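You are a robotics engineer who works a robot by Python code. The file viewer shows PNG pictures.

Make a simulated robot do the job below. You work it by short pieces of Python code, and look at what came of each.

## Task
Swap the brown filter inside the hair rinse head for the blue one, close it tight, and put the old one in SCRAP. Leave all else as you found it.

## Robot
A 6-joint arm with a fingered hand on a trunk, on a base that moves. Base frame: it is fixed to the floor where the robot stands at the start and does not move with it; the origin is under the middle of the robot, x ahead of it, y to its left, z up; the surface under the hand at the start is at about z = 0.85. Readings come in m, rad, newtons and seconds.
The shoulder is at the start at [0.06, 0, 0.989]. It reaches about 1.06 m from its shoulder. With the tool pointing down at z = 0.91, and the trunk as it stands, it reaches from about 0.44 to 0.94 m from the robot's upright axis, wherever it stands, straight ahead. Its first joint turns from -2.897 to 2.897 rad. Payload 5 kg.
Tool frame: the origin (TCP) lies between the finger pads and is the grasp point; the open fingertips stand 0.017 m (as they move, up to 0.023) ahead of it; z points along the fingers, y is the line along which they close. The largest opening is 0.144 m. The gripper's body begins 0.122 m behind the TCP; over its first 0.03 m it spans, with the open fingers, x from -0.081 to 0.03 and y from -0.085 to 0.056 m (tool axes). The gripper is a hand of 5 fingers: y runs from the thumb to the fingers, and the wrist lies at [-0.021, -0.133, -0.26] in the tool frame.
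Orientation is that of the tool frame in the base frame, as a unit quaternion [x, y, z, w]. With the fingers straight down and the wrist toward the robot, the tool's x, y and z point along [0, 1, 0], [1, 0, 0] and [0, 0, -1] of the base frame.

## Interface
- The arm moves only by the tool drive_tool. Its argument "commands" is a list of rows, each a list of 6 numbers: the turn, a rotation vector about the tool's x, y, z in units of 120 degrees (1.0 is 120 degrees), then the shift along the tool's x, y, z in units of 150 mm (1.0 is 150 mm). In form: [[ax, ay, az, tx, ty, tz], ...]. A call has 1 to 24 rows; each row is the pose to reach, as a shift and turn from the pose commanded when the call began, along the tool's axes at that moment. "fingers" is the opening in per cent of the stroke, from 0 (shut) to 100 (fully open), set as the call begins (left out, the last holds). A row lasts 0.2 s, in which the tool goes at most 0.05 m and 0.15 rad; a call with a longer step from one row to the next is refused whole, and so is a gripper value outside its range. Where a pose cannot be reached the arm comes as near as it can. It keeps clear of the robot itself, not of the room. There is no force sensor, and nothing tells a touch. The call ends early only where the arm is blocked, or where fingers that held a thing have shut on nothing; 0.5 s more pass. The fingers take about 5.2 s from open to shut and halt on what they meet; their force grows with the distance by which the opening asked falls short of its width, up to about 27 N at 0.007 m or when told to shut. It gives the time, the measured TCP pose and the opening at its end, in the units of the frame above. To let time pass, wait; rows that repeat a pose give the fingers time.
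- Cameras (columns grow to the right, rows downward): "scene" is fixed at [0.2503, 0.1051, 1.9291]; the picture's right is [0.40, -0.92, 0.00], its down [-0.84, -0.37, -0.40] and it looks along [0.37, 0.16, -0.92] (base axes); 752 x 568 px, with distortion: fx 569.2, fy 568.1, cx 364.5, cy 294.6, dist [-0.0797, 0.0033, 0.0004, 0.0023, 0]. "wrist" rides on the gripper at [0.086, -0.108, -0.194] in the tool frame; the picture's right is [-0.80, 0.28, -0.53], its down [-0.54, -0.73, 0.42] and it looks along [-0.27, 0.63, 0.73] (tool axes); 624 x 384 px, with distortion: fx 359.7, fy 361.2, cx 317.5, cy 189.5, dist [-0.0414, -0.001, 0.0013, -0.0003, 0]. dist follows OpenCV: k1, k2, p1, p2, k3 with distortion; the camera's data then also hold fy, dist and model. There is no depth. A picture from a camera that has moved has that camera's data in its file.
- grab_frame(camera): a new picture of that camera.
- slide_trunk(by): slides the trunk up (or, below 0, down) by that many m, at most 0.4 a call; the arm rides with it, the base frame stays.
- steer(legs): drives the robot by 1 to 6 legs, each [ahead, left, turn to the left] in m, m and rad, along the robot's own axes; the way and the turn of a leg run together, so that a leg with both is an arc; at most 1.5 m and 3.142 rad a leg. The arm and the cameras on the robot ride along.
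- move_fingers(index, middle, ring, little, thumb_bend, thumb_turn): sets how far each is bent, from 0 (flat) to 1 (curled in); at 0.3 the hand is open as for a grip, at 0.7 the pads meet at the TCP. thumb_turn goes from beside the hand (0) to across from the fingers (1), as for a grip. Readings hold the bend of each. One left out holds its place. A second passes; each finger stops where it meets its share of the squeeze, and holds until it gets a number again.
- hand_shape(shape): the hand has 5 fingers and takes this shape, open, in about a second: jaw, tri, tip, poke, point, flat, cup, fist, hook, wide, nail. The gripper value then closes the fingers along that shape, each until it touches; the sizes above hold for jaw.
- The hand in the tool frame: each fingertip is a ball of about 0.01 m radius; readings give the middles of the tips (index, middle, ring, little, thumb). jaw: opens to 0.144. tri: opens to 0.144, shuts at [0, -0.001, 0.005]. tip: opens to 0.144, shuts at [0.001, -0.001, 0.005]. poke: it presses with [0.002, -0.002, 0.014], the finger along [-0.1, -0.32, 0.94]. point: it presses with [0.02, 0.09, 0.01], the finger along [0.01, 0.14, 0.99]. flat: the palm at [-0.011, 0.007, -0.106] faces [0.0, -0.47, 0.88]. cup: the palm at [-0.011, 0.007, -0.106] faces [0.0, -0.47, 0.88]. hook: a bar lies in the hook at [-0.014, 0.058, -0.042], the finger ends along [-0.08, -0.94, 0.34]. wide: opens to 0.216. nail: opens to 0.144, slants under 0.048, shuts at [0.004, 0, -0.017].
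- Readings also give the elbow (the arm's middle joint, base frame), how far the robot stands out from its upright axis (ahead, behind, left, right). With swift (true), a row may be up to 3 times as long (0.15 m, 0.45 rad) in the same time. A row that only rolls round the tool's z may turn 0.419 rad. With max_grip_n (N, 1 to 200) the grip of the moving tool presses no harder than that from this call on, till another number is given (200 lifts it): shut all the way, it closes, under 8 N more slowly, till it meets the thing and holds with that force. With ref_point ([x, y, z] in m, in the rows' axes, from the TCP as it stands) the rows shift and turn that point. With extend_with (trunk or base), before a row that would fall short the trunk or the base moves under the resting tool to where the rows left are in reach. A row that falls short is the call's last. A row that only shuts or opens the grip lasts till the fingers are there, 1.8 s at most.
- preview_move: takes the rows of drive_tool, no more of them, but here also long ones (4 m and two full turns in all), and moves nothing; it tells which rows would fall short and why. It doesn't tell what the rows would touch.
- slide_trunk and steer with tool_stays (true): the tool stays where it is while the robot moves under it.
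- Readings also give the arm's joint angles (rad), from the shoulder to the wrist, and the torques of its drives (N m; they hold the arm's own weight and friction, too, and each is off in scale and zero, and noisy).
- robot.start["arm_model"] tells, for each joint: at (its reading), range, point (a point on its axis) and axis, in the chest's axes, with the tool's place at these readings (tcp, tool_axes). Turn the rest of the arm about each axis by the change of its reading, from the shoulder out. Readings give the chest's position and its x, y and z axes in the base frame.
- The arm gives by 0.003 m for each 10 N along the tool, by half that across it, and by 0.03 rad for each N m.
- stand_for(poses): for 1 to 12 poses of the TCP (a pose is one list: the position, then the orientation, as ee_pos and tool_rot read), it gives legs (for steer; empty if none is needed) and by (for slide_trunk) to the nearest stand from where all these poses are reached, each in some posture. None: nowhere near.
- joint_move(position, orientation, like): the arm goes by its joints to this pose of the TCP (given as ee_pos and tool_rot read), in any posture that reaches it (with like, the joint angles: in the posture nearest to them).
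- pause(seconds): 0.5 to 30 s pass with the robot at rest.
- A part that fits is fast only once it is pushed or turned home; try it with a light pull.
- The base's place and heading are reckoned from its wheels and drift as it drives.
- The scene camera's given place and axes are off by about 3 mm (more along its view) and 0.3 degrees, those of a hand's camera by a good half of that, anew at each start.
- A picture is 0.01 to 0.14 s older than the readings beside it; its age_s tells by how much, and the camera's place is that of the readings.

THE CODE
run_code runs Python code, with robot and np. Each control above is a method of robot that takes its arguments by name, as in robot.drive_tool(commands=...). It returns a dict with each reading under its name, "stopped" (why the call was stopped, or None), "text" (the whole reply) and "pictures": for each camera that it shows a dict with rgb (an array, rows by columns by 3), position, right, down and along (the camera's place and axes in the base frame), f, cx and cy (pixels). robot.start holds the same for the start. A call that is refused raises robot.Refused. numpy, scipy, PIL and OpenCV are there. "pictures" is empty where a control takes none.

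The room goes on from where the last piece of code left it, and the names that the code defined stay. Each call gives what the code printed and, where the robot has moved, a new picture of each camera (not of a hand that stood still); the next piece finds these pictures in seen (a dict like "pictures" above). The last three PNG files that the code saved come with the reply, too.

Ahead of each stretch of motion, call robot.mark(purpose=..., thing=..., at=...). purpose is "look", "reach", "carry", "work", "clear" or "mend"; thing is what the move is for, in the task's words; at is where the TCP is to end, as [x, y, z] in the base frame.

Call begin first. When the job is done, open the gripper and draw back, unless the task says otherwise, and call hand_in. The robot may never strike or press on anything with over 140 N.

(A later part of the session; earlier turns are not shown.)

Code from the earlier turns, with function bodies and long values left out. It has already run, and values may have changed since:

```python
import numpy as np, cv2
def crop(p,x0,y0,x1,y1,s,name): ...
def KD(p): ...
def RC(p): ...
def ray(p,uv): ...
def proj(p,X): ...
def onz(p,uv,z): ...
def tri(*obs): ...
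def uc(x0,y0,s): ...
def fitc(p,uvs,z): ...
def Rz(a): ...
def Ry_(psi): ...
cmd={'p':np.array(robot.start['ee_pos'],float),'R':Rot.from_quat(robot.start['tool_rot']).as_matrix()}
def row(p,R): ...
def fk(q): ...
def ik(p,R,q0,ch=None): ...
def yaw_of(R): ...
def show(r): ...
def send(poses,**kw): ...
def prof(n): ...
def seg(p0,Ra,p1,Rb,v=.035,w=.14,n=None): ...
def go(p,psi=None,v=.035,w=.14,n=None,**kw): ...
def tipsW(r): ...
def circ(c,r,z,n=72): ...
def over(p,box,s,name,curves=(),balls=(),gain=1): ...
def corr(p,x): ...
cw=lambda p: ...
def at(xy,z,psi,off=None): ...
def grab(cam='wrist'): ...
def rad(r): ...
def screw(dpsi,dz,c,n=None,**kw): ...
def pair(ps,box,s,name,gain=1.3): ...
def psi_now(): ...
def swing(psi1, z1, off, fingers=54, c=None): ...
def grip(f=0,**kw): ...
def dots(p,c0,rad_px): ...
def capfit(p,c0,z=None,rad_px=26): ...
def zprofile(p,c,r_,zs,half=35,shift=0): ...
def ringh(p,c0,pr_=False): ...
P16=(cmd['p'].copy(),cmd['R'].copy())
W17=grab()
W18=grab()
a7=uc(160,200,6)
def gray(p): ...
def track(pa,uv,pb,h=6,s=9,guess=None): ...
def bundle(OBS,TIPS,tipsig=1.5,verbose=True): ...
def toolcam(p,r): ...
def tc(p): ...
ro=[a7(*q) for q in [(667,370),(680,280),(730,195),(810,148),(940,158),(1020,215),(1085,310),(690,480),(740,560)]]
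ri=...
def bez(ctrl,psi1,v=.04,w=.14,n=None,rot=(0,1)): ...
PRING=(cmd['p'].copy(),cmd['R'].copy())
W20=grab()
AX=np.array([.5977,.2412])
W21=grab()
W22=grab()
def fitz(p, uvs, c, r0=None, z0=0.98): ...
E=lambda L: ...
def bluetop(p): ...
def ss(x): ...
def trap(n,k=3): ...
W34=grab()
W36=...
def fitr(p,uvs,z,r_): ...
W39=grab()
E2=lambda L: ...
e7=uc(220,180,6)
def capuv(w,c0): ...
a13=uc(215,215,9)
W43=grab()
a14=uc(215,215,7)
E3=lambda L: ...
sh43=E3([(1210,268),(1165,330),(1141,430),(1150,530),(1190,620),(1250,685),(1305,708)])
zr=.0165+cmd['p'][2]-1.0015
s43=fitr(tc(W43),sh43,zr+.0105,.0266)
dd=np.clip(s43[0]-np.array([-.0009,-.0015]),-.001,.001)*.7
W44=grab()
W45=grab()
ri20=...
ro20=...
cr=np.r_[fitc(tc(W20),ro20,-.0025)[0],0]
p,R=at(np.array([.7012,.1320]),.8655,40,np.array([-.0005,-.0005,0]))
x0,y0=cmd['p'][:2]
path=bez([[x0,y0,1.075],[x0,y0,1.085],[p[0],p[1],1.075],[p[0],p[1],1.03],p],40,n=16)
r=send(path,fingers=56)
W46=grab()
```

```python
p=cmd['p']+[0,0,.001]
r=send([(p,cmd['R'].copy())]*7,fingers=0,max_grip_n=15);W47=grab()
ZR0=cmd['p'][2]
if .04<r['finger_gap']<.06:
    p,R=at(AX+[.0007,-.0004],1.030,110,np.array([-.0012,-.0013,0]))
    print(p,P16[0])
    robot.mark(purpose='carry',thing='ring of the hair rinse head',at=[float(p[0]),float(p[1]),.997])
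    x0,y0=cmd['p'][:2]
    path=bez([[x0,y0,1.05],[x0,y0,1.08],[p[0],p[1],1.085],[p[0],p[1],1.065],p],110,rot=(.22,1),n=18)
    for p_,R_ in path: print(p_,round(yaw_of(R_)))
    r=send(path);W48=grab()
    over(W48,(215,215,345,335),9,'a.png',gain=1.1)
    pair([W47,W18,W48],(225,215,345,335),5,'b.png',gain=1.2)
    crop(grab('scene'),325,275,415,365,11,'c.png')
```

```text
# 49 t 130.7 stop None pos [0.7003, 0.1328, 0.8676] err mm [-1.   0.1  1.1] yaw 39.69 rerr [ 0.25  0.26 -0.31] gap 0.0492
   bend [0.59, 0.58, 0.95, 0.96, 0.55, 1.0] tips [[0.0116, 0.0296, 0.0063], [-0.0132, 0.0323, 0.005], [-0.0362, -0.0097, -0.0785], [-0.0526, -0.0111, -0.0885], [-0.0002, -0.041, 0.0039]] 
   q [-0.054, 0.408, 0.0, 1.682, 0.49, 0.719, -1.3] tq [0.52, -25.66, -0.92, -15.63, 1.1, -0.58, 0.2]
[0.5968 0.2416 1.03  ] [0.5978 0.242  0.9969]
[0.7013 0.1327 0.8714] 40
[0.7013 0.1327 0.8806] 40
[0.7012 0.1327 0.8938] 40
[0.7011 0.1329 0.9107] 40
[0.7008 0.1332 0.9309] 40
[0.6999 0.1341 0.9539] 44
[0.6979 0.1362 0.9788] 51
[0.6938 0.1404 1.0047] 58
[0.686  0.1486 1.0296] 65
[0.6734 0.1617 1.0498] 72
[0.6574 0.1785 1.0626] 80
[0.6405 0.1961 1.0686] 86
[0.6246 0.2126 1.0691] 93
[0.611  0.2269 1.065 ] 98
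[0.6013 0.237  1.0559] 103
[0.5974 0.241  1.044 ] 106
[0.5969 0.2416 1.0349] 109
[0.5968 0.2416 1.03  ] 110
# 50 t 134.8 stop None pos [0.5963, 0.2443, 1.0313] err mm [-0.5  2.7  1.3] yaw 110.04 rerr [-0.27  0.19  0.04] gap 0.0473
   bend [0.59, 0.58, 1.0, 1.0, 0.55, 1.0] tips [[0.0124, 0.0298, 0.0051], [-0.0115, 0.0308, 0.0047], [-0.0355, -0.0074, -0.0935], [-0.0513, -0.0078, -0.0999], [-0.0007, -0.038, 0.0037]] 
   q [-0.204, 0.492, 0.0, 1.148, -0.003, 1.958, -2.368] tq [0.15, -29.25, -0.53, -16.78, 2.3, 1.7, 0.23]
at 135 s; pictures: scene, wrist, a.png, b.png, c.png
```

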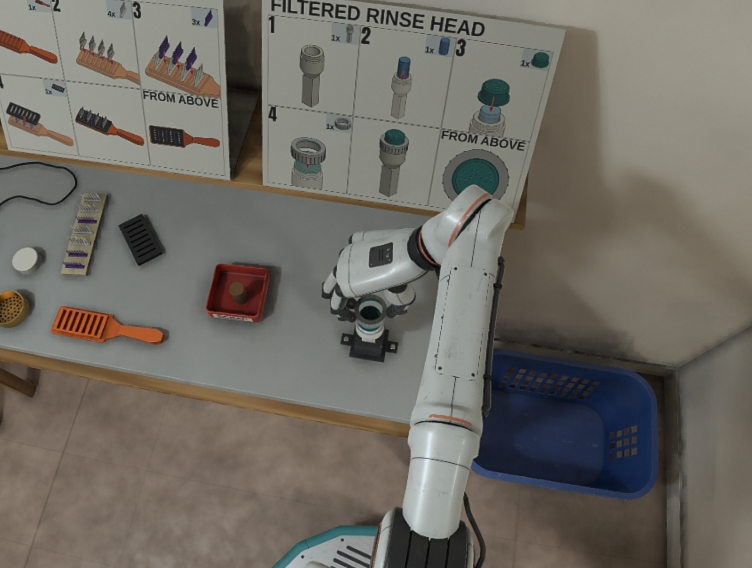

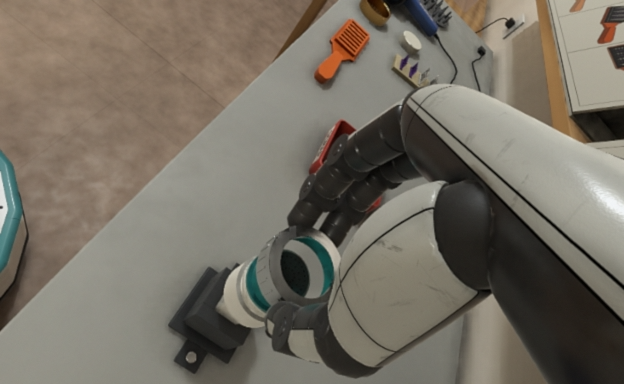

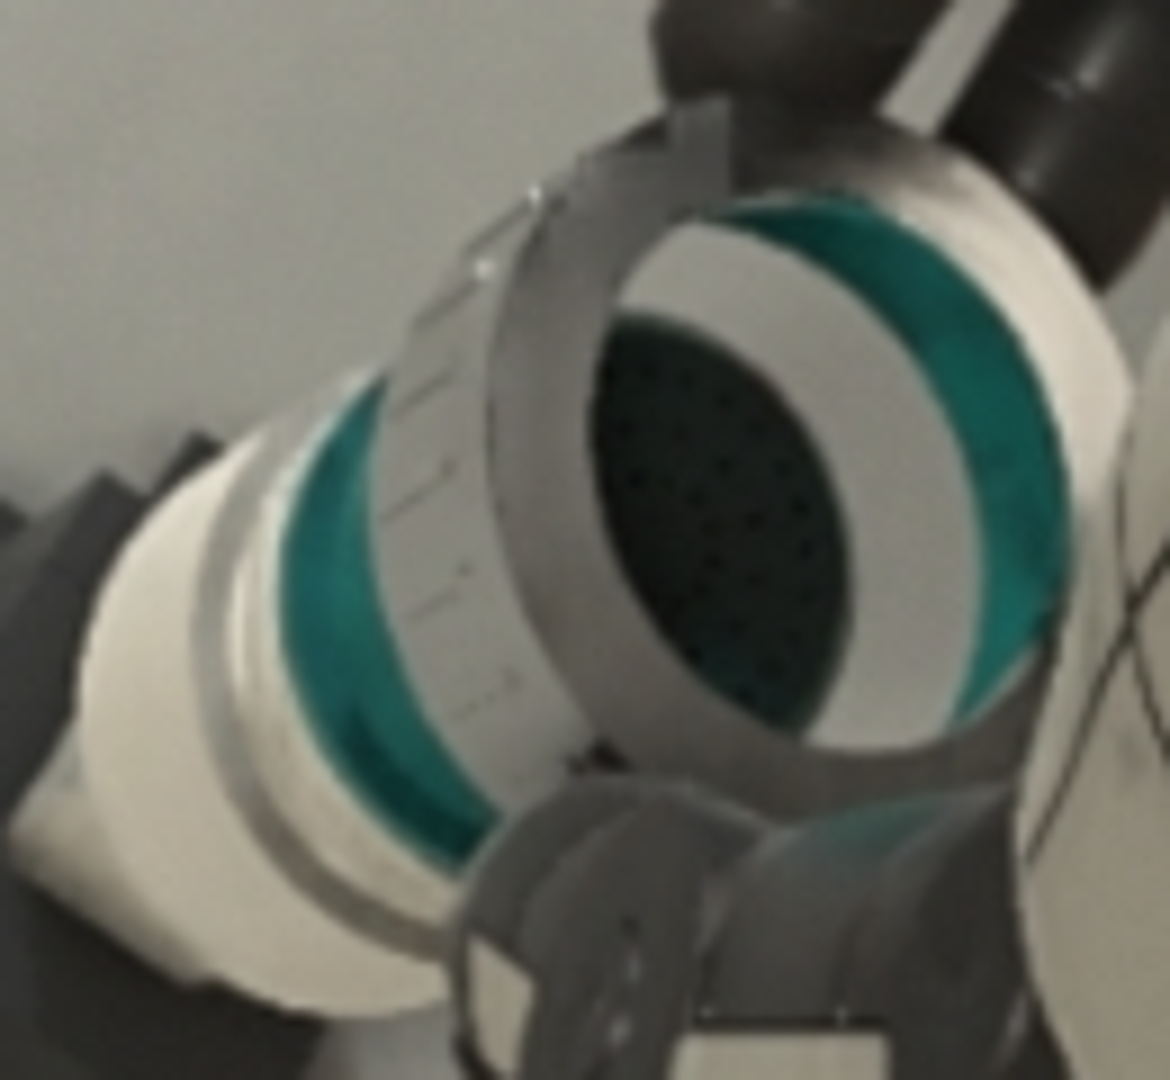

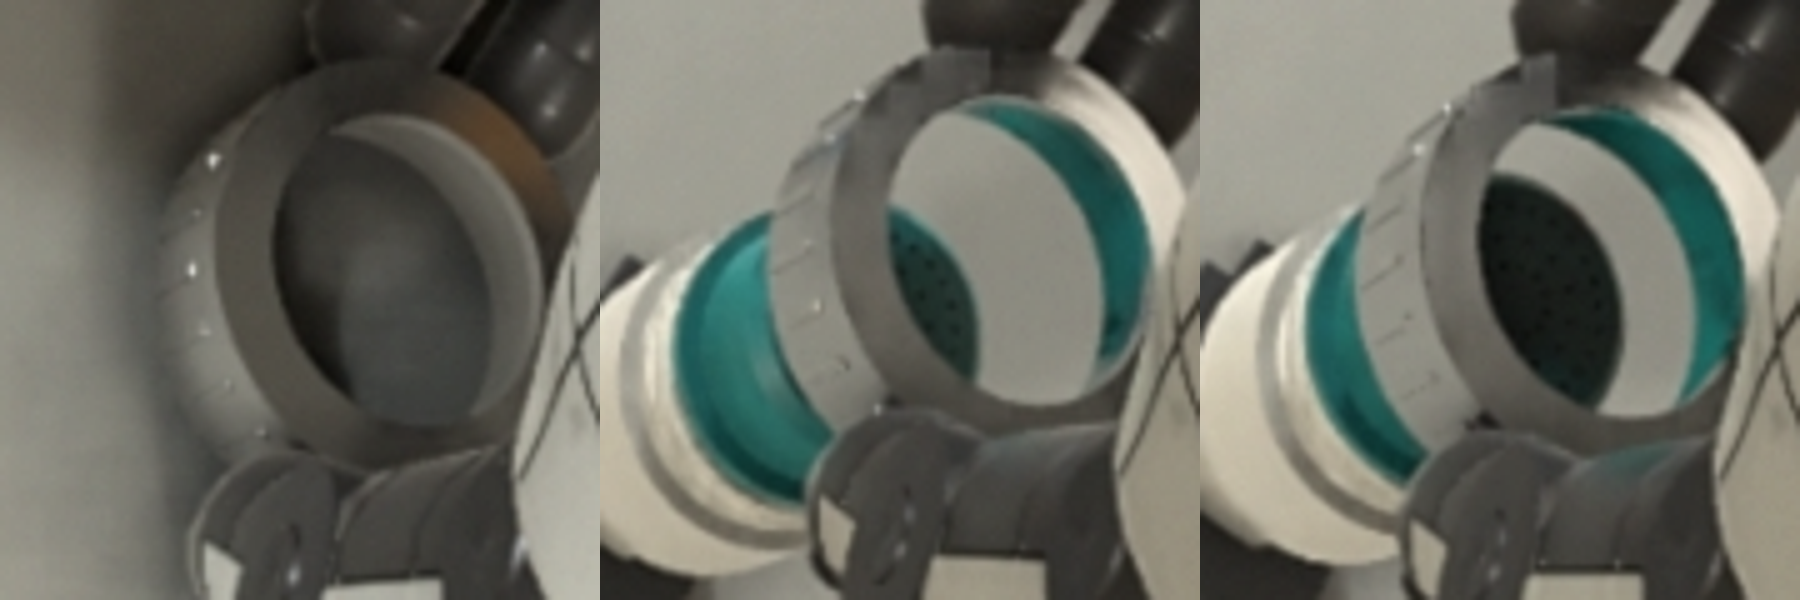

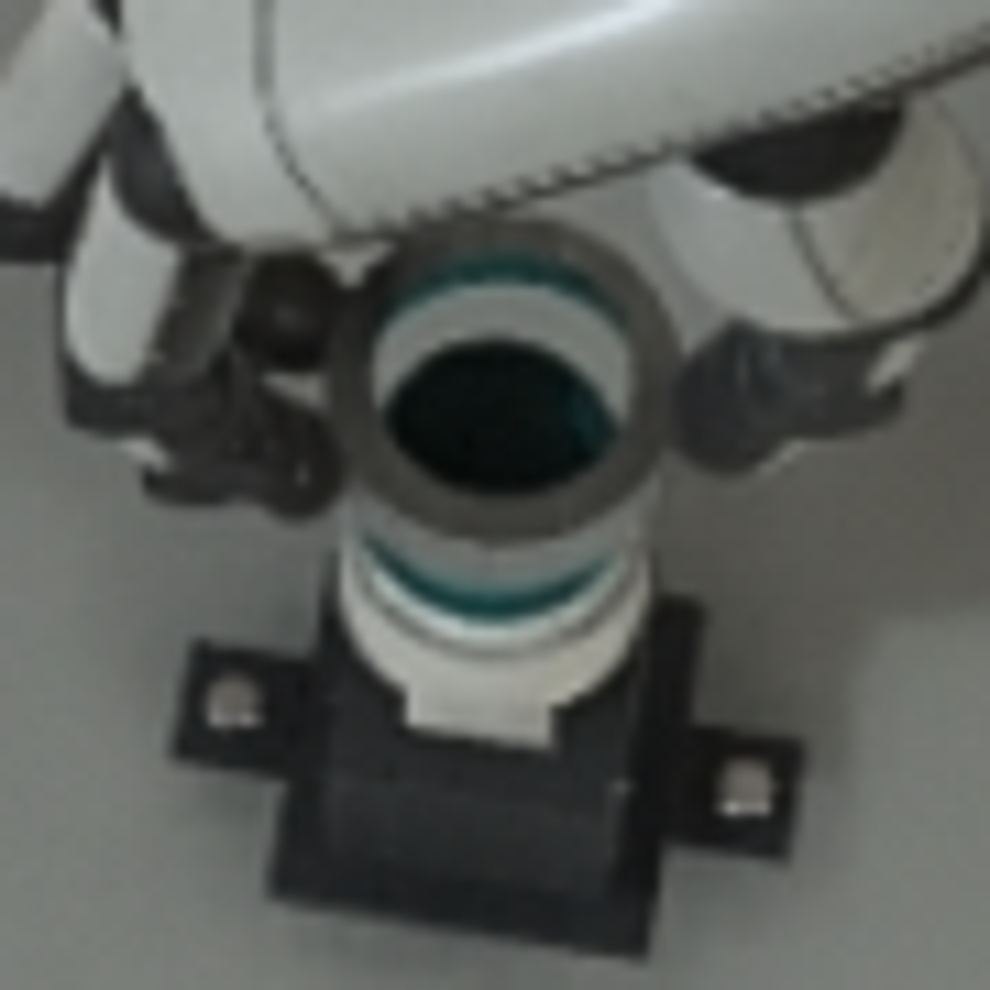

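```python
t=tc(W48)
ri48=[a13(*x) for x in [(590,430),(605,325),(650,245),(720,203),(800,190),(900,215),(990,295),(1050,410),(1072,540),(1050,640),(990,712),(880,752),(790,735),(690,670),(620,560)]]
ro48=[a13(*x) for x in [(487,420),(505,290),(570,175),(665,112),(900,115),(1000,175),(1090,275),(1130,375),(503,560),(560,690),(610,750)]]
sh48=[a13(*x) for x in [(262,435),(212,520),(192,630),(207,750),(260,855),(340,930),(440,965)]]
fl48=[a13(*x) for x in [(380,375),(320,445),(283,540),(278,640),(305,735),(370,820),(450,872)]]
sh18=[a7(*x) for x in [(465,405),(428,465),(413,540),(425,615),(465,685),(530,732),(600,748),(635,745)]]
zt=-.0025+(ZR0-.8655)
print('ring in',fitc(t,ri48,zt),fitr(t,ro48,zt,.0283))
zs=cmd['p'][2]+.0008-.9747
print('shoulder',fitr(t,sh48,zs,.0266),'flange',fitr(t,fl48,zs-.0105,.0235))
print('ref ring',fitc(tc(W18),ri,-.0025),fitr(tc(W18),ro,-.0025,.0283),'shoulder',fitr(tc(W18),sh18,1.0459+.0008-.9747,.0266))
```

```text
ring in (array([-0.0012, -0.0024]), np.float64(0.020237141175548375), np.float64(0.00027089900822139715)) (array([-0.0014, -0.0023]), np.float64(0.29))
shoulder (array([-0.0013, -0.0028]), np.float64(0.22)) flange (array([-0.001 , -0.0018]), np.float64(0.27))
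ref ring (array([-0.0012, -0.001 ]), np.float64(0.019831385357534263), np.float64(0.00028987382942117585)) (array([-0.0022, -0.0013]), np.float64(0.18)) shoulder (array([-0.0012, -0.0017]), np.float64(0.33))
at 135 s; pictures: none, as the robot has not moved
```

```python
p=cmd['p']+cmd['R']@np.array([0,-.0002,0]);p[2]=1.0015
r=go(p,n=7);W49=grab()
pair([W17,W49],(215,215,345,335),7,'b.png',gain=1.1)
```

```text
# 51 t 137.1 stop None pos [0.5966, 0.2414, 1.0027] err mm [-0.3 -0.   1.2] yaw 109.92 rerr [-0.27  0.19 -0.08] gap 0.0473
   bend [0.59, 0.58, 1.0, 1.0, 0.55, 1.0] tips [[0.0124, 0.0298, 0.0051], [-0.0115, 0.0308, 0.0047], [-0.0355, -0.0074, -0.0935], [-0.0513, -0.0078, -0.0999], [-0.0007, -0.038, 0.0037]] 
   q [-0.202, 0.49, 0.0, 1.218, 0.037, 1.88, -2.372] tq [0.6, -29.53, -0.74, -16.0, 2.42, 1.77, 0.1]
at 137 s; pictures: scene, wrist, b.png
```

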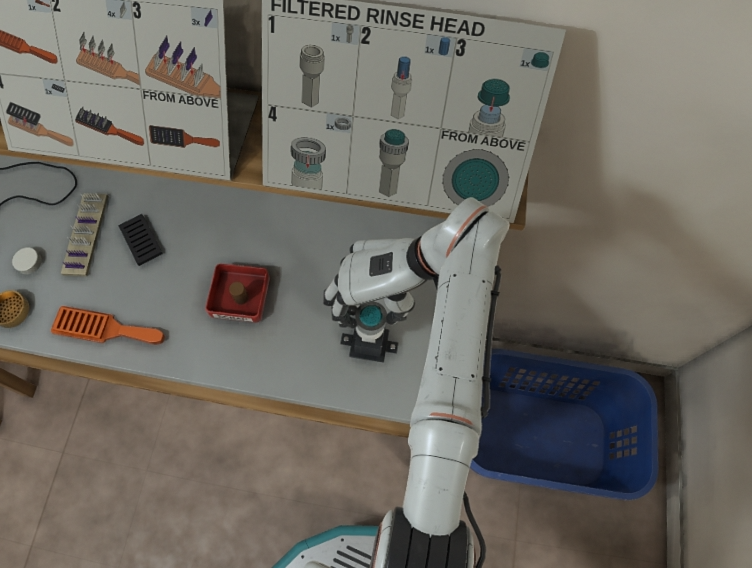

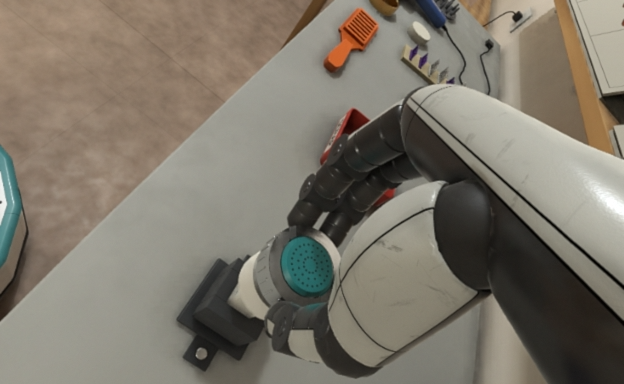

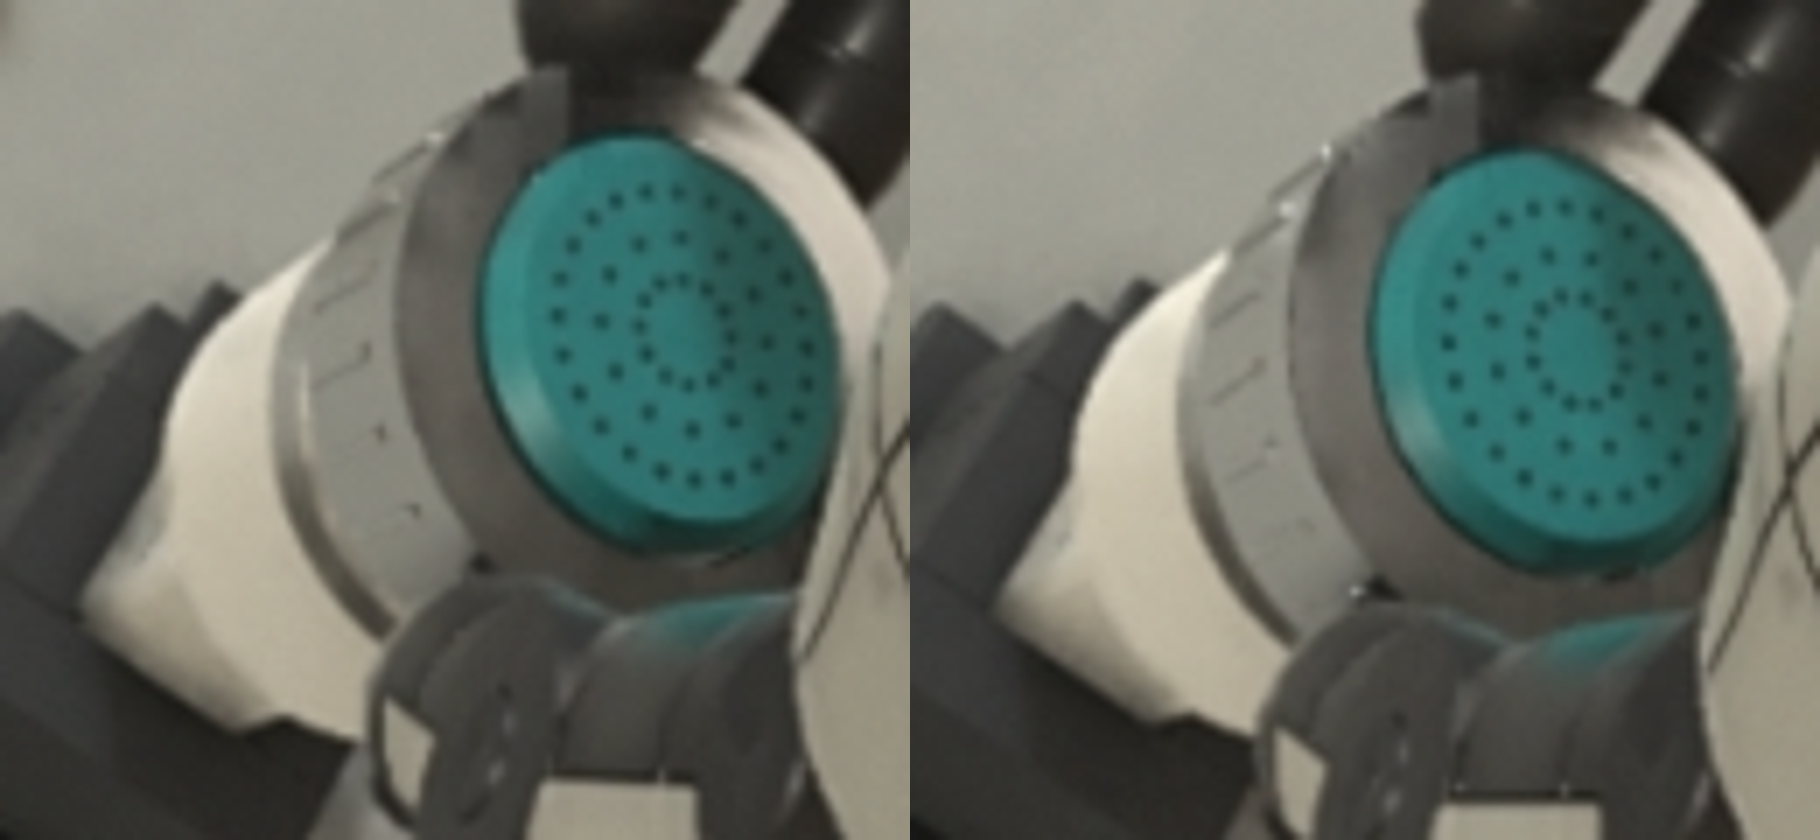

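```python
def rh(w,c0=(315,260)):
    C,C2,uv=capuv(w,c0);return ringh(w,tuple(uv))
robot.mark(purpose='work',thing='ring of the hair rinse head',at=[.599,.239,.994])
p=cmd['p'].copy();p[2]=.9952
r=go(p,n=3);W50=grab();rh(W50)
CAX=np.array([.5985,.2400])
r=screw(-200,-.0017,CAX);W51=grab();rh(W51);rad(r)
pair([W50,W51],(215,215,345,335),7,'b.png',gain=1.2)
```

```text
# 52 t 138.1 stop None pos [0.5963, 0.2419, 0.996] err mm [-0.6  0.5  0.8] yaw 109.92 rerr [-0.15  0.21 -0.08] gap 0.0472
   bend [0.59, 0.59, 1.0, 1.0, 0.55, 1.0] tips [[0.0124, 0.0298, 0.0051], [-0.0115, 0.0308, 0.0047], [-0.0355, -0.0074, -0.0935], [-0.0513, -0.0078, -0.0999], [-0.0007, -0.038, 0.0037]] 
   q [-0.202, 0.49, 0.0, 1.236, 0.047, 1.862, -2.372] tq [0.55, -30.14, -0.45, -15.9, 2.25, 1.6, 0.2]
cap [0.5968 0.2386 1.0082] r [ 5.0131  9.0029 13.5213] phase 1.3 48 uv [314.3906 262.3488] ring top below cap top mm -7.3
# 53 t 143.2 stop None pos [0.5985, 0.2396, 0.9959] err mm [-1.   1.5  2.4] yaw -90.23 rerr [-0.11 -0.   -0.23] gap 0.0469
   bend [0.59, 0.58, 1.0, 1.0, 0.55, 1.0] tips [[0.013, 0.029, 0.0066], [-0.0115, 0.0308, 0.0047], [-0.0355, -0.0074, -0.0935], [-0.0513, -0.0078, -0.0999], [0.0008, -0.0376, 0.0047]] 
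   q [-0.623, 0.569, 0.0, 1.121, -1.375, 2.309, 1.311] tq [0.45, -30.89, -0.37, -16.02, -2.16, -0.53, 0.12]
cap [0.5963 0.2411 1.0056] r [ 4.948   8.8853 13.3322] phase -0.9 48 uv [316.4997 260.9705] ring top below cap top mm -10.2
tip r [0.0336 0.0341 0.036 ] z [0.9894 0.9913 0.9911] ang [ -65.9517 -108.4914   87.2154]
at 143 s; pictures: scene, wrist, b.png
```

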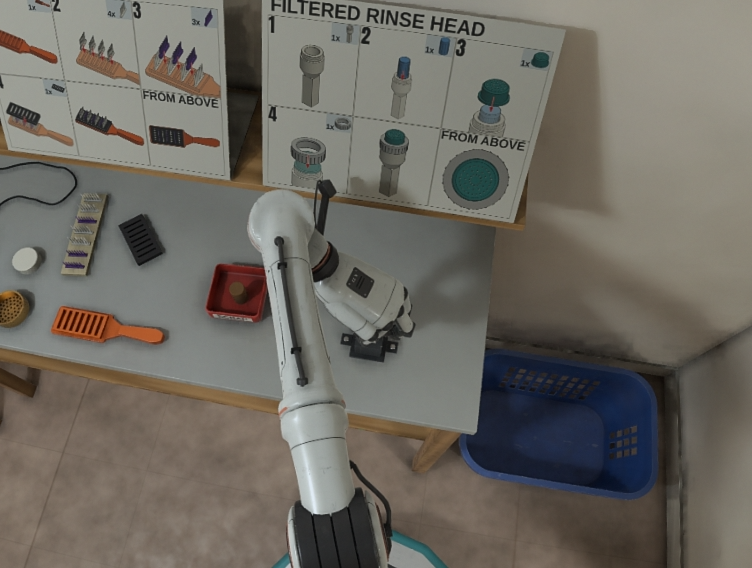

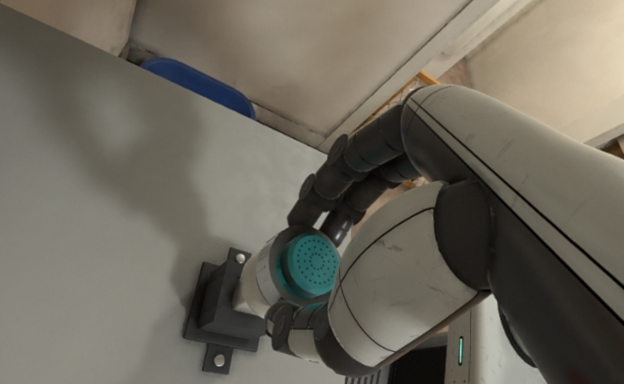

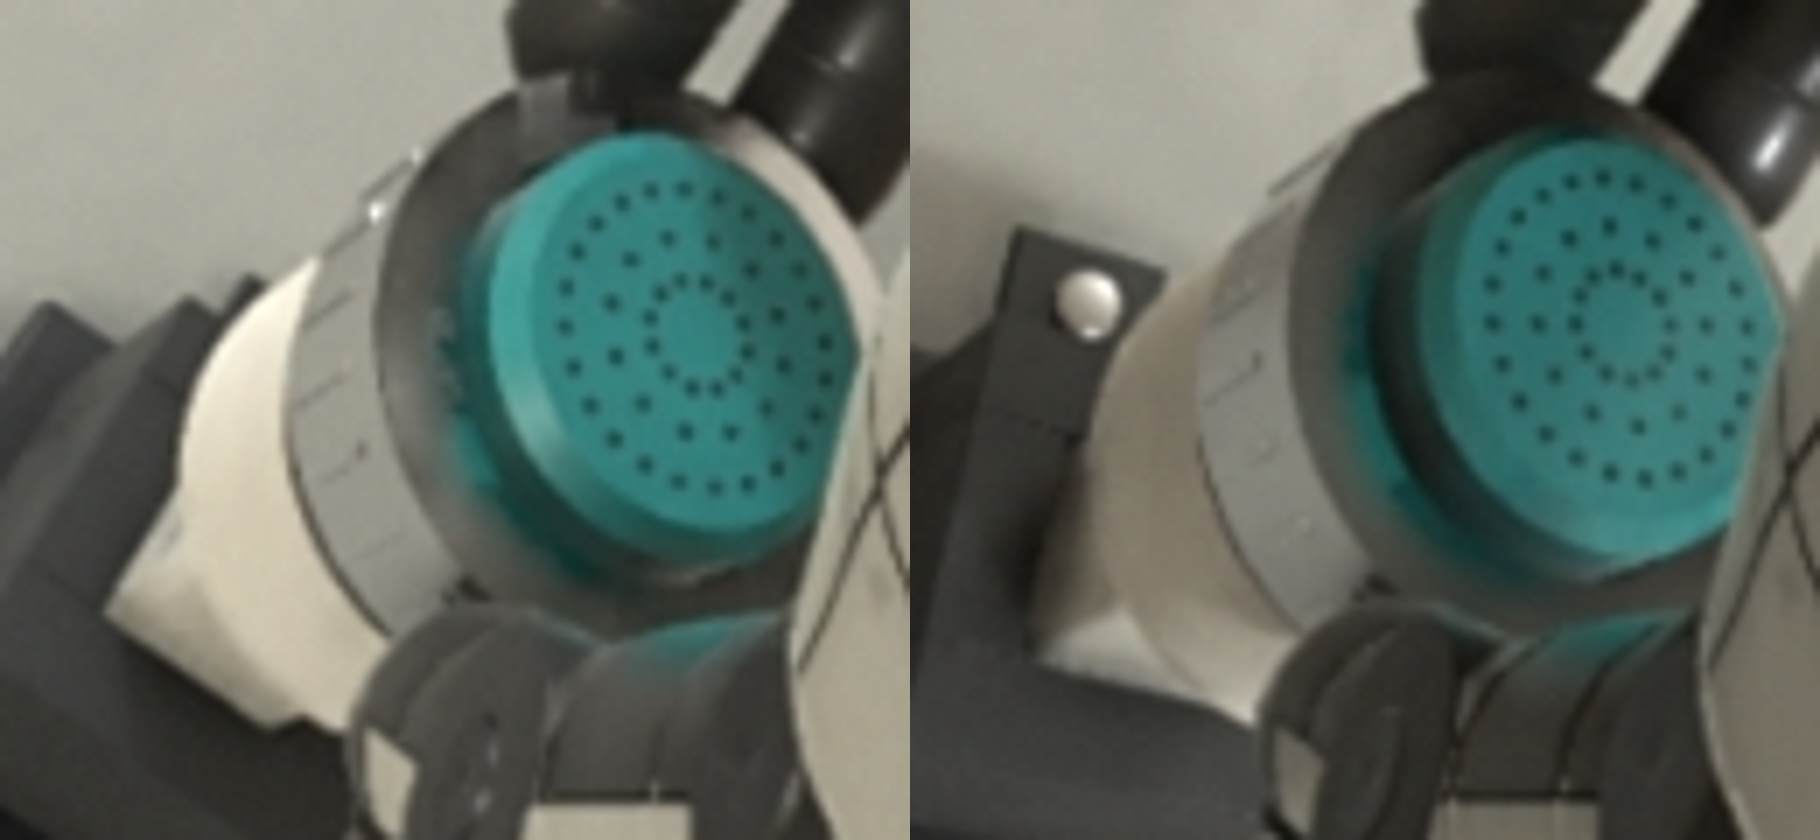

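```python
CAX=np.array([.5984,.2405]);OFFR=np.array([-.0008,-.001,0])
robot.mark(purpose='reach',thing='ring of the hair rinse head',at=[.597,.241,.993])
r=swing(110,.9935,OFFR);W52=grab();rh(W52)
r=grip(0,max_grip_n=200);W53=grab();rh(W53);rad(r)
robot.mark(purpose='work',thing='ring of the hair rinse head',at=[.599,.24,.991])
r=screw(-200,-.0022,CAX);W54=grab();rh(W54);rad(r)
pair([W53,W54],(215,215,345,335),7,'b.png',gain=1.2)
```

```text
# 54 t 148.0 stop None pos [0.5948, 0.2421, 0.9956] err mm [-2.5  0.9  2.1] yaw 109.92 rerr [ 0.15 -0.21 -0.08] gap 0.0775
   bend [0.48, 0.49, 0.95, 0.96, 0.48, 1.0] tips [[0.0117, 0.0495, 0.0056], [-0.0117, 0.0493, 0.0054], [-0.0358, -0.0104, -0.0782], [-0.0511, -0.0118, -0.0877], [-0.0008, -0.0496, 0.0048]] 
   q [-0.202, 0.485, 0.0, 1.246, 0.058, 1.847, -2.372] tq [0.32, -29.14, -0.62, -15.85, 2.42, 1.63, 0.24]
cap [0.5981 0.2413 1.0082] r [ 4.9801  9.0167 13.5183] phase -0.4 45 uv [317.4636 261.905 ] ring top below cap top mm -9.3
# 55 t 150.1 stop None pos [0.5948, 0.242, 0.9952] err mm [-2.5  0.8  1.7] yaw 109.58 rerr [ 0.11  0.02 -0.42] gap 0.0442
   bend [0.59, 0.58, 0.99, 1.0, 0.55, 1.0] tips [[0.0135, 0.0299, 0.0061], [-0.0112, 0.0323, 0.0064], [-0.0357, -0.0096, -0.0867], [-0.0509, -0.0113, -0.0954], [-0.0002, -0.0367, 0.0038]] 
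   q [-0.202, 0.489, 0.0, 1.243, 0.056, 1.85, -2.368] tq [1.2, -30.0, -0.08, -16.46, 2.39, 1.6, 0.12]
cap [0.5968 0.2425 1.008 ] r [ 5.0086  8.989  13.5071] phase 1.1 44 uv [317.8339 261.0039] ring top below cap top mm -9.4
tip r [0.0354 0.0351 0.035 ] z [0.9892 0.9889 0.9913] ang [136.3563  95.1866 -74.1183]
# 56 t 155.5 stop None pos [0.5984, 0.24, 0.9947] err mm [-0.8  0.5  3.4] yaw -90.46 rerr [-0.23 -0.23 -0.46] gap 0.0443
   bend [0.59, 0.58, 1.0, 1.0, 0.55, 1.0] tips [[0.0125, 0.0293, 0.005], [-0.0125, 0.0322, 0.0057], [-0.0361, -0.0068, -0.0934], [-0.0534, -0.0073, -0.1016], [-0.0002, -0.0367, 0.0038]] 
   q [-0.627, 0.572, 0.0, 1.121, -1.375, 2.307, 1.321] tq [-0.06, -29.12, -0.5, -14.32, -1.34, 0.01, -0.01]
cap [0.5956 0.2406 1.0062] r [ 4.9367  8.8963 13.3693] phase -0.4 45 uv [320.1665 260.8302] ring top below cap top mm -12.0
tip r [0.0333 0.0354 0.0355] z [0.9899 0.9891 0.9908] ang [ -67.0192 -109.858    88.6939]
at 155 s; pictures: scene, wrist, b.png
```

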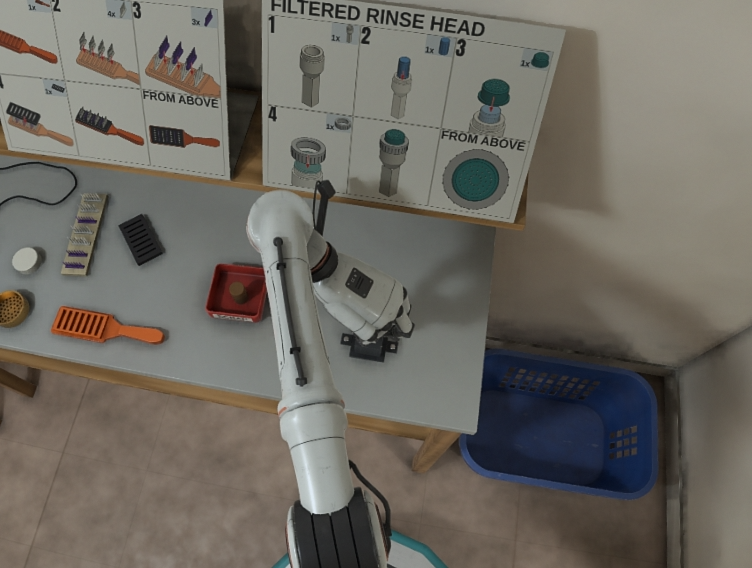

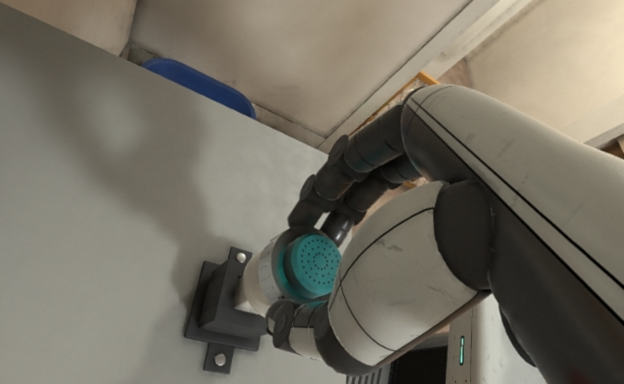

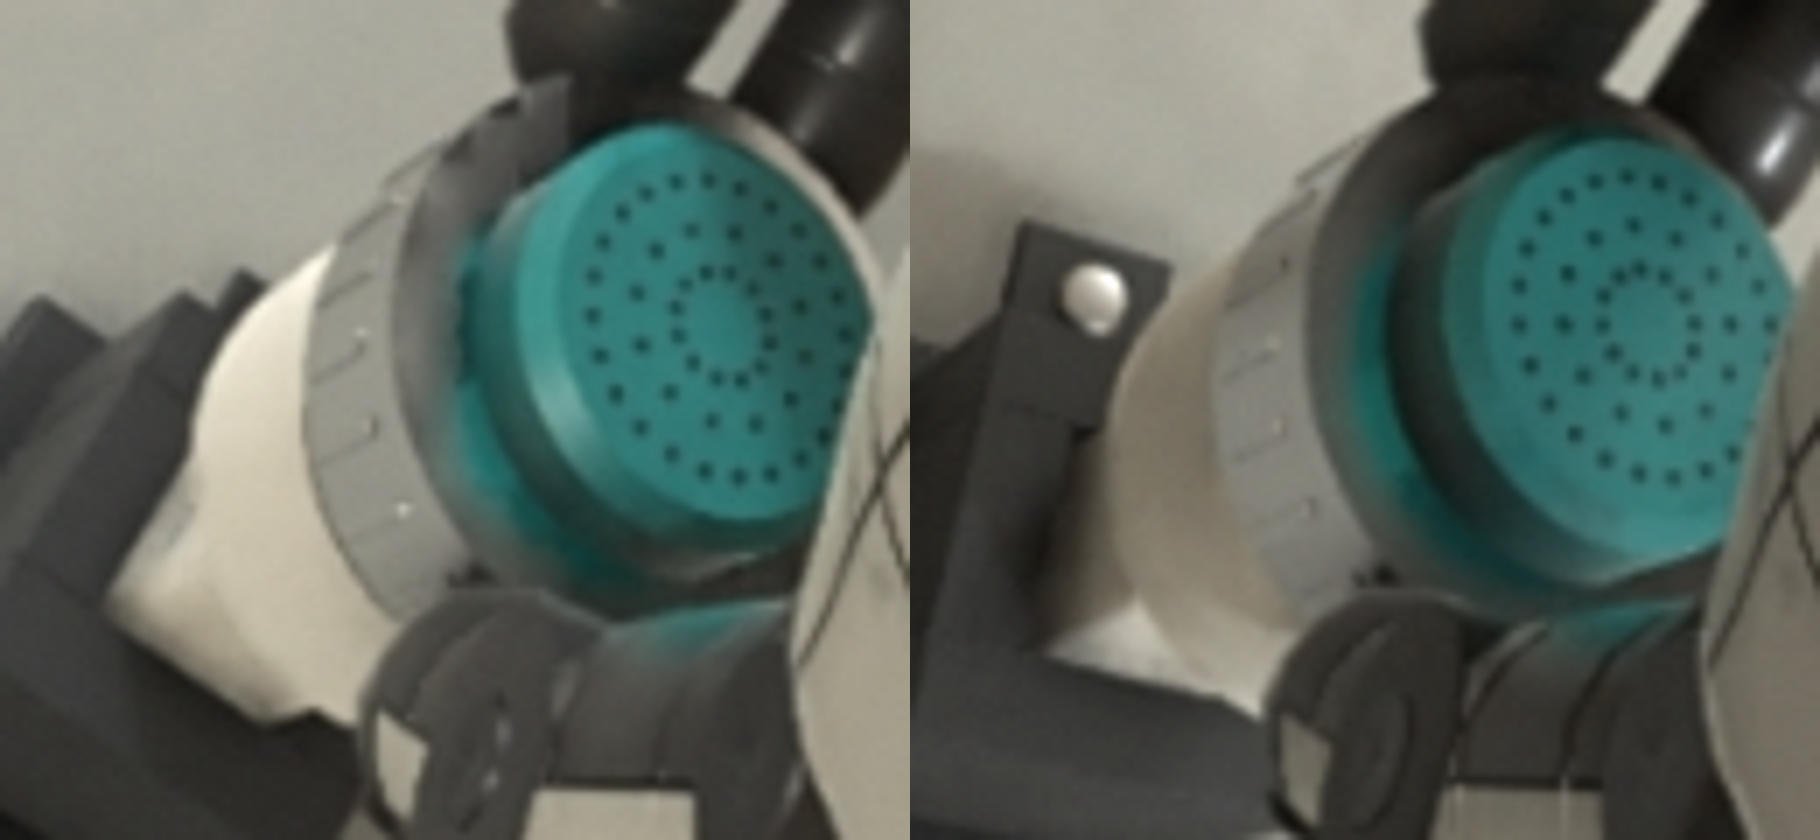

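```python
robot.mark(purpose='reach',thing='ring of the hair rinse head',at=[.597,.241,.991])
r=swing(110,.9910,OFFR);W55=grab();rh(W55)
r=grip(0);W56=grab();rh(W56);rad(r)
robot.mark(purpose='work',thing='ring of the hair rinse head',at=[.599,.24,.99])
r=screw(-200,-.0014,CAX);W57=grab();rh(W57,(319,259));rad(r)
pair([W56,W57],(215,215,345,335),7,'b.png',gain=1.2)
```

```text
# 57 t 160.3 stop None pos [0.5967, 0.2418, 0.9929] err mm [-0.6  0.6  1.9] yaw 110.04 rerr [ 0.13 -0.09  0.04] gap 0.0773
   bend [0.48, 0.48, 0.95, 0.96, 0.48, 1.0] tips [[0.0125, 0.0495, 0.006], [-0.0125, 0.049, 0.0061], [-0.0357, -0.0097, -0.0788], [-0.0526, -0.011, -0.0874], [-0.0004, -0.0502, 0.0032]] 
   q [-0.199, 0.49, 0.0, 1.246, 0.056, 1.848, -2.379] tq [0.46, -29.54, -0.24, -16.39, 2.48, 1.7, 0.21]
cap [0.5981 0.2407 1.0067] r [ 4.9634  8.9512 13.4108] phase 0.4 44 uv [319.411  259.5173] ring top below cap top mm -11.4
# 58 t 162.4 stop None pos [0.5961, 0.2416, 0.9919] err mm [-1.2  0.4  0.9] yaw 110.04 rerr [0.21 0.15 0.04] gap 0.0449
   bend [0.59, 0.58, 0.99, 1.0, 0.56, 1.0] tips [[0.0138, 0.0299, 0.0058], [-0.0136, 0.0314, 0.0061], [-0.0351, -0.009, -0.0876], [-0.0516, -0.0094, -0.0948], [0.0005, -0.0372, 0.0044]] 
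   q [-0.201, 0.494, 0.0, 1.243, 0.056, 1.852, -2.375] tq [0.9, -30.28, -0.85, -16.42, 2.32, 1.63, 0.12]
cap [0.5946 0.2311 1.017 ] r [ 5.8131  9.173  14.2241] phase 14.9 21 uv [317.2379 259.0199] ring top below cap top mm -4.9
tip r [0.0344 0.0346 0.0363] z [0.9862 0.9859 0.9873] ang [136.227   89.3325 -72.9195]
# 59 t 167.8 stop None pos [0.5985, 0.2409, 0.9907] err mm [-0.7  1.4  1.1] yaw -90.0 rerr [-0.11 -0.23  0.  ] gap 0.0442
   bend [0.59, 0.58, 1.0, 1.0, 0.56, 1.0] tips [[0.0138, 0.0299, 0.0058], [-0.0136, 0.0314, 0.0061], [-0.0348, -0.0062, -0.0916], [-0.0525, -0.009, -0.1005], [0.0005, -0.0372, 0.0044]] 
   q [-0.625, 0.569, 0.0, 1.131, -1.361, 2.288, 1.332] tq [0.52, -29.8, -0.59, -15.02, -1.79, -0.39, 0.04]
cap [0.5949 0.2406 1.0064] r [ 4.9506  8.9053 13.389 ] phase -0.1 43 uv [322.0533 258.6361] ring top below cap top mm -13.6
tip r [0.0336 0.0342 0.0369] z [0.985  0.9846 0.9862] ang [ -64.1721 -111.9426   87.9543]
at 168 s; pictures: scene, wrist, b.png
```

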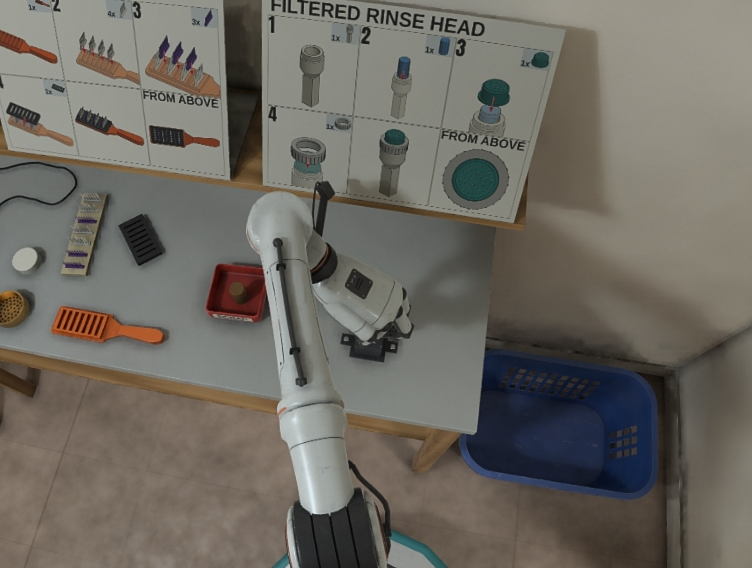

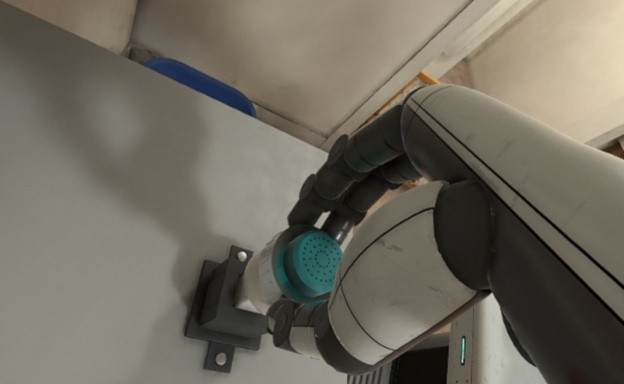

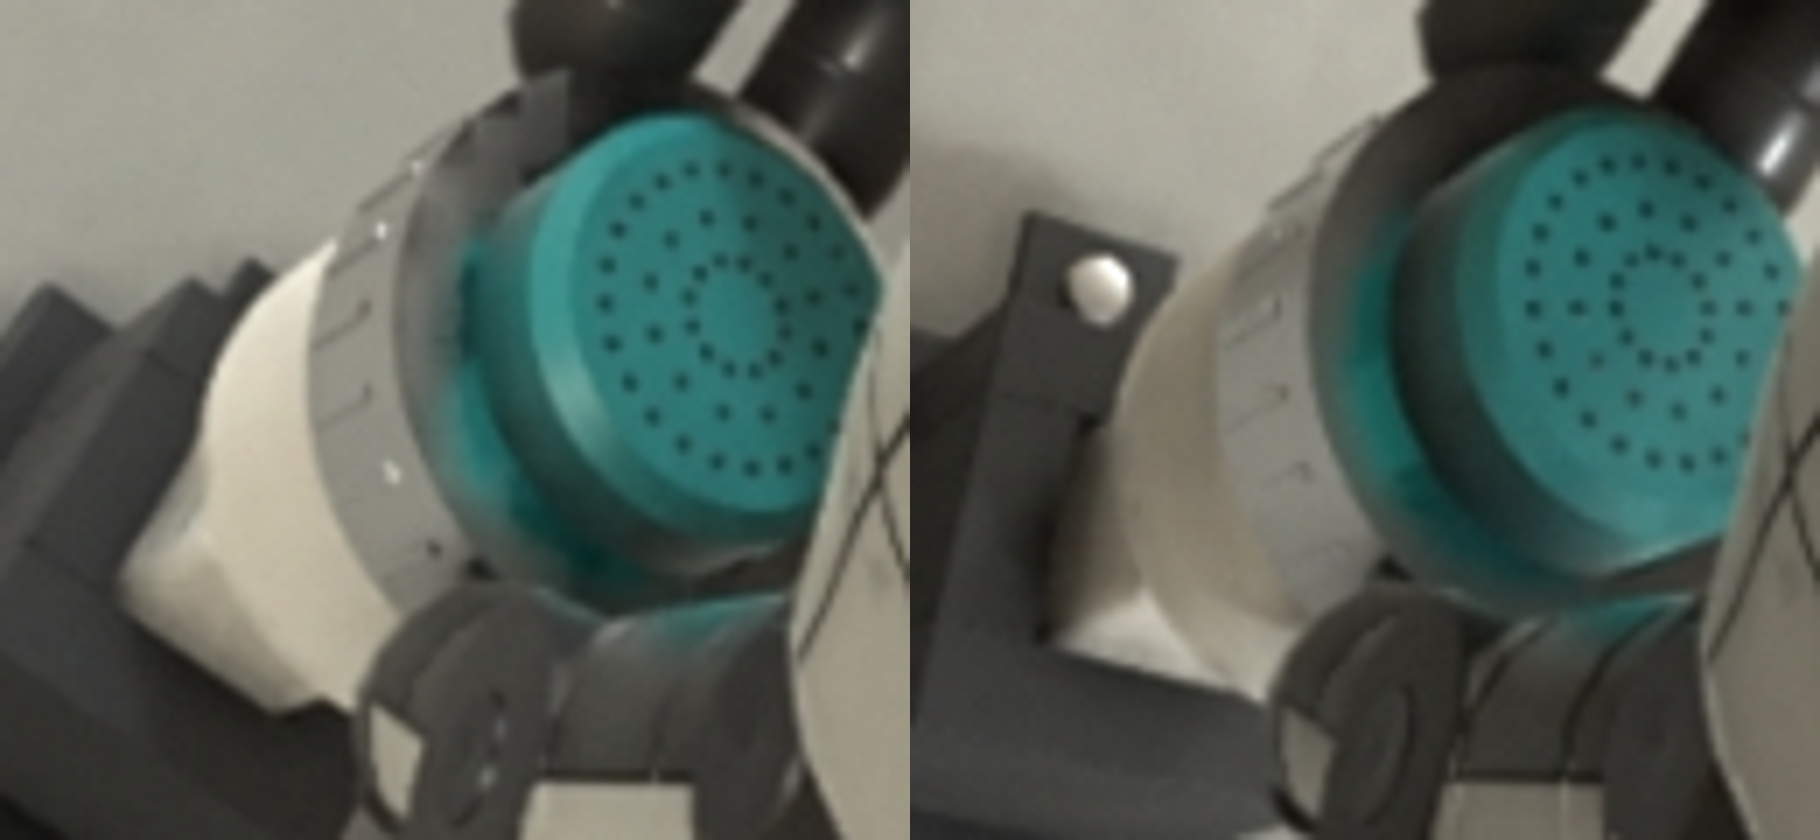

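```python
robot.mark(purpose='reach',thing='ring of the hair rinse head',at=[.598,.241,.99])
r=swing(80,.9900,OFFR);W58=grab();rh(W58,(320,258))
r=grip(0);W59=grab();rh(W59,(320,258));rad(r)
robot.mark(purpose='work',thing='ring of the hair rinse head',at=[.599,.24,.989])
r=screw(-97,-.0007,CAX);W60=grab();rh(W60,(321,258));rad(r)
pair([W59,W60],(215,215,345,335),7,'b.png',gain=1.2)
```

```text
# 60 t 172.1 stop None pos [0.5968, 0.2435, 0.991] err mm [-1.   1.9  1. ] yaw 80.02 rerr [0.01 0.11 0.02] gap 0.0774
   bend [0.48, 0.49, 0.95, 0.96, 0.48, 1.0] tips [[0.0133, 0.0488, 0.0061], [-0.0126, 0.0477, 0.0059], [-0.035, -0.0102, -0.0791], [-0.0521, -0.0106, -0.088], [-0.0003, -0.0502, 0.0042]] 
   q [-0.197, 0.286, 0.0, 1.539, 0.284, 1.354, -1.813] tq [0.53, -26.6, -0.5, -17.23, 2.22, 0.66, 0.21]
cap [0.598  0.2406 1.0071] r [ 4.972   8.9475 13.4422] phase 1.1 43 uv [321.3672 259.9101] ring top below cap top mm -13.2
# 61 t 174.0 stop None pos [0.5966, 0.2427, 0.9927] err mm [-1.2  1.1  2.7] yaw 80.02 rerr [0.01 0.11 0.02] gap 0.0439
   bend [0.59, 0.58, 0.98, 0.99, 0.56, 1.0] tips [[0.0127, 0.0289, 0.0053], [-0.0124, 0.0315, 0.0057], [-0.0354, -0.0107, -0.0861], [-0.0506, -0.0103, -0.0943], [0.0005, -0.0375, 0.0044]] 
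   q [-0.197, 0.286, 0.0, 1.538, 0.283, 1.356, -1.812] tq [0.76, -26.81, -0.5, -17.41, 2.23, 0.55, 0.17]
cap [0.5982 0.2394 1.0079] r [ 4.9937  8.9723 13.5011] phase 0.2 41 uv [322.1504 261.6485] ring top below cap top mm -13.1
tip r [0.0333 0.0346 0.0363] z [0.9874 0.987  0.9883] ang [ 104.9818   61.3976 -102.912 ]
# 62 t 176.9 stop None pos [0.5989, 0.2425, 0.9913] err mm [-0.7  1.5  2. ] yaw -16.83 rerr [ 0.23 -0.12  0.17] gap 0.0429
   bend [0.59, 0.58, 1.0, 1.0, 0.56, 1.0] tips [[0.0127, 0.0289, 0.0053], [-0.0124, 0.0315, 0.0057], [-0.036, -0.0061, -0.0928], [-0.0524, -0.007, -0.0995], [-0.0001, -0.0368, 0.0039]] 
   q [-0.571, 0.105, 0.0, 1.768, -0.904, 1.065, 0.88] tq [0.96, -21.64, -0.47, -16.96, -1.36, -0.6, -0.03]
cap [0.5959 0.2397 1.0085] r [ 4.9793  9.0716 13.5424] phase 0.0 40 uv [322.603  260.5845] ring top below cap top mm -14.2
tip r [0.0329 0.034  0.0361] z [0.9861 0.9856 0.9874] ang [  8.9182 -35.3067 160.7682]
at 177 s; pictures: scene, wrist, b.png
```

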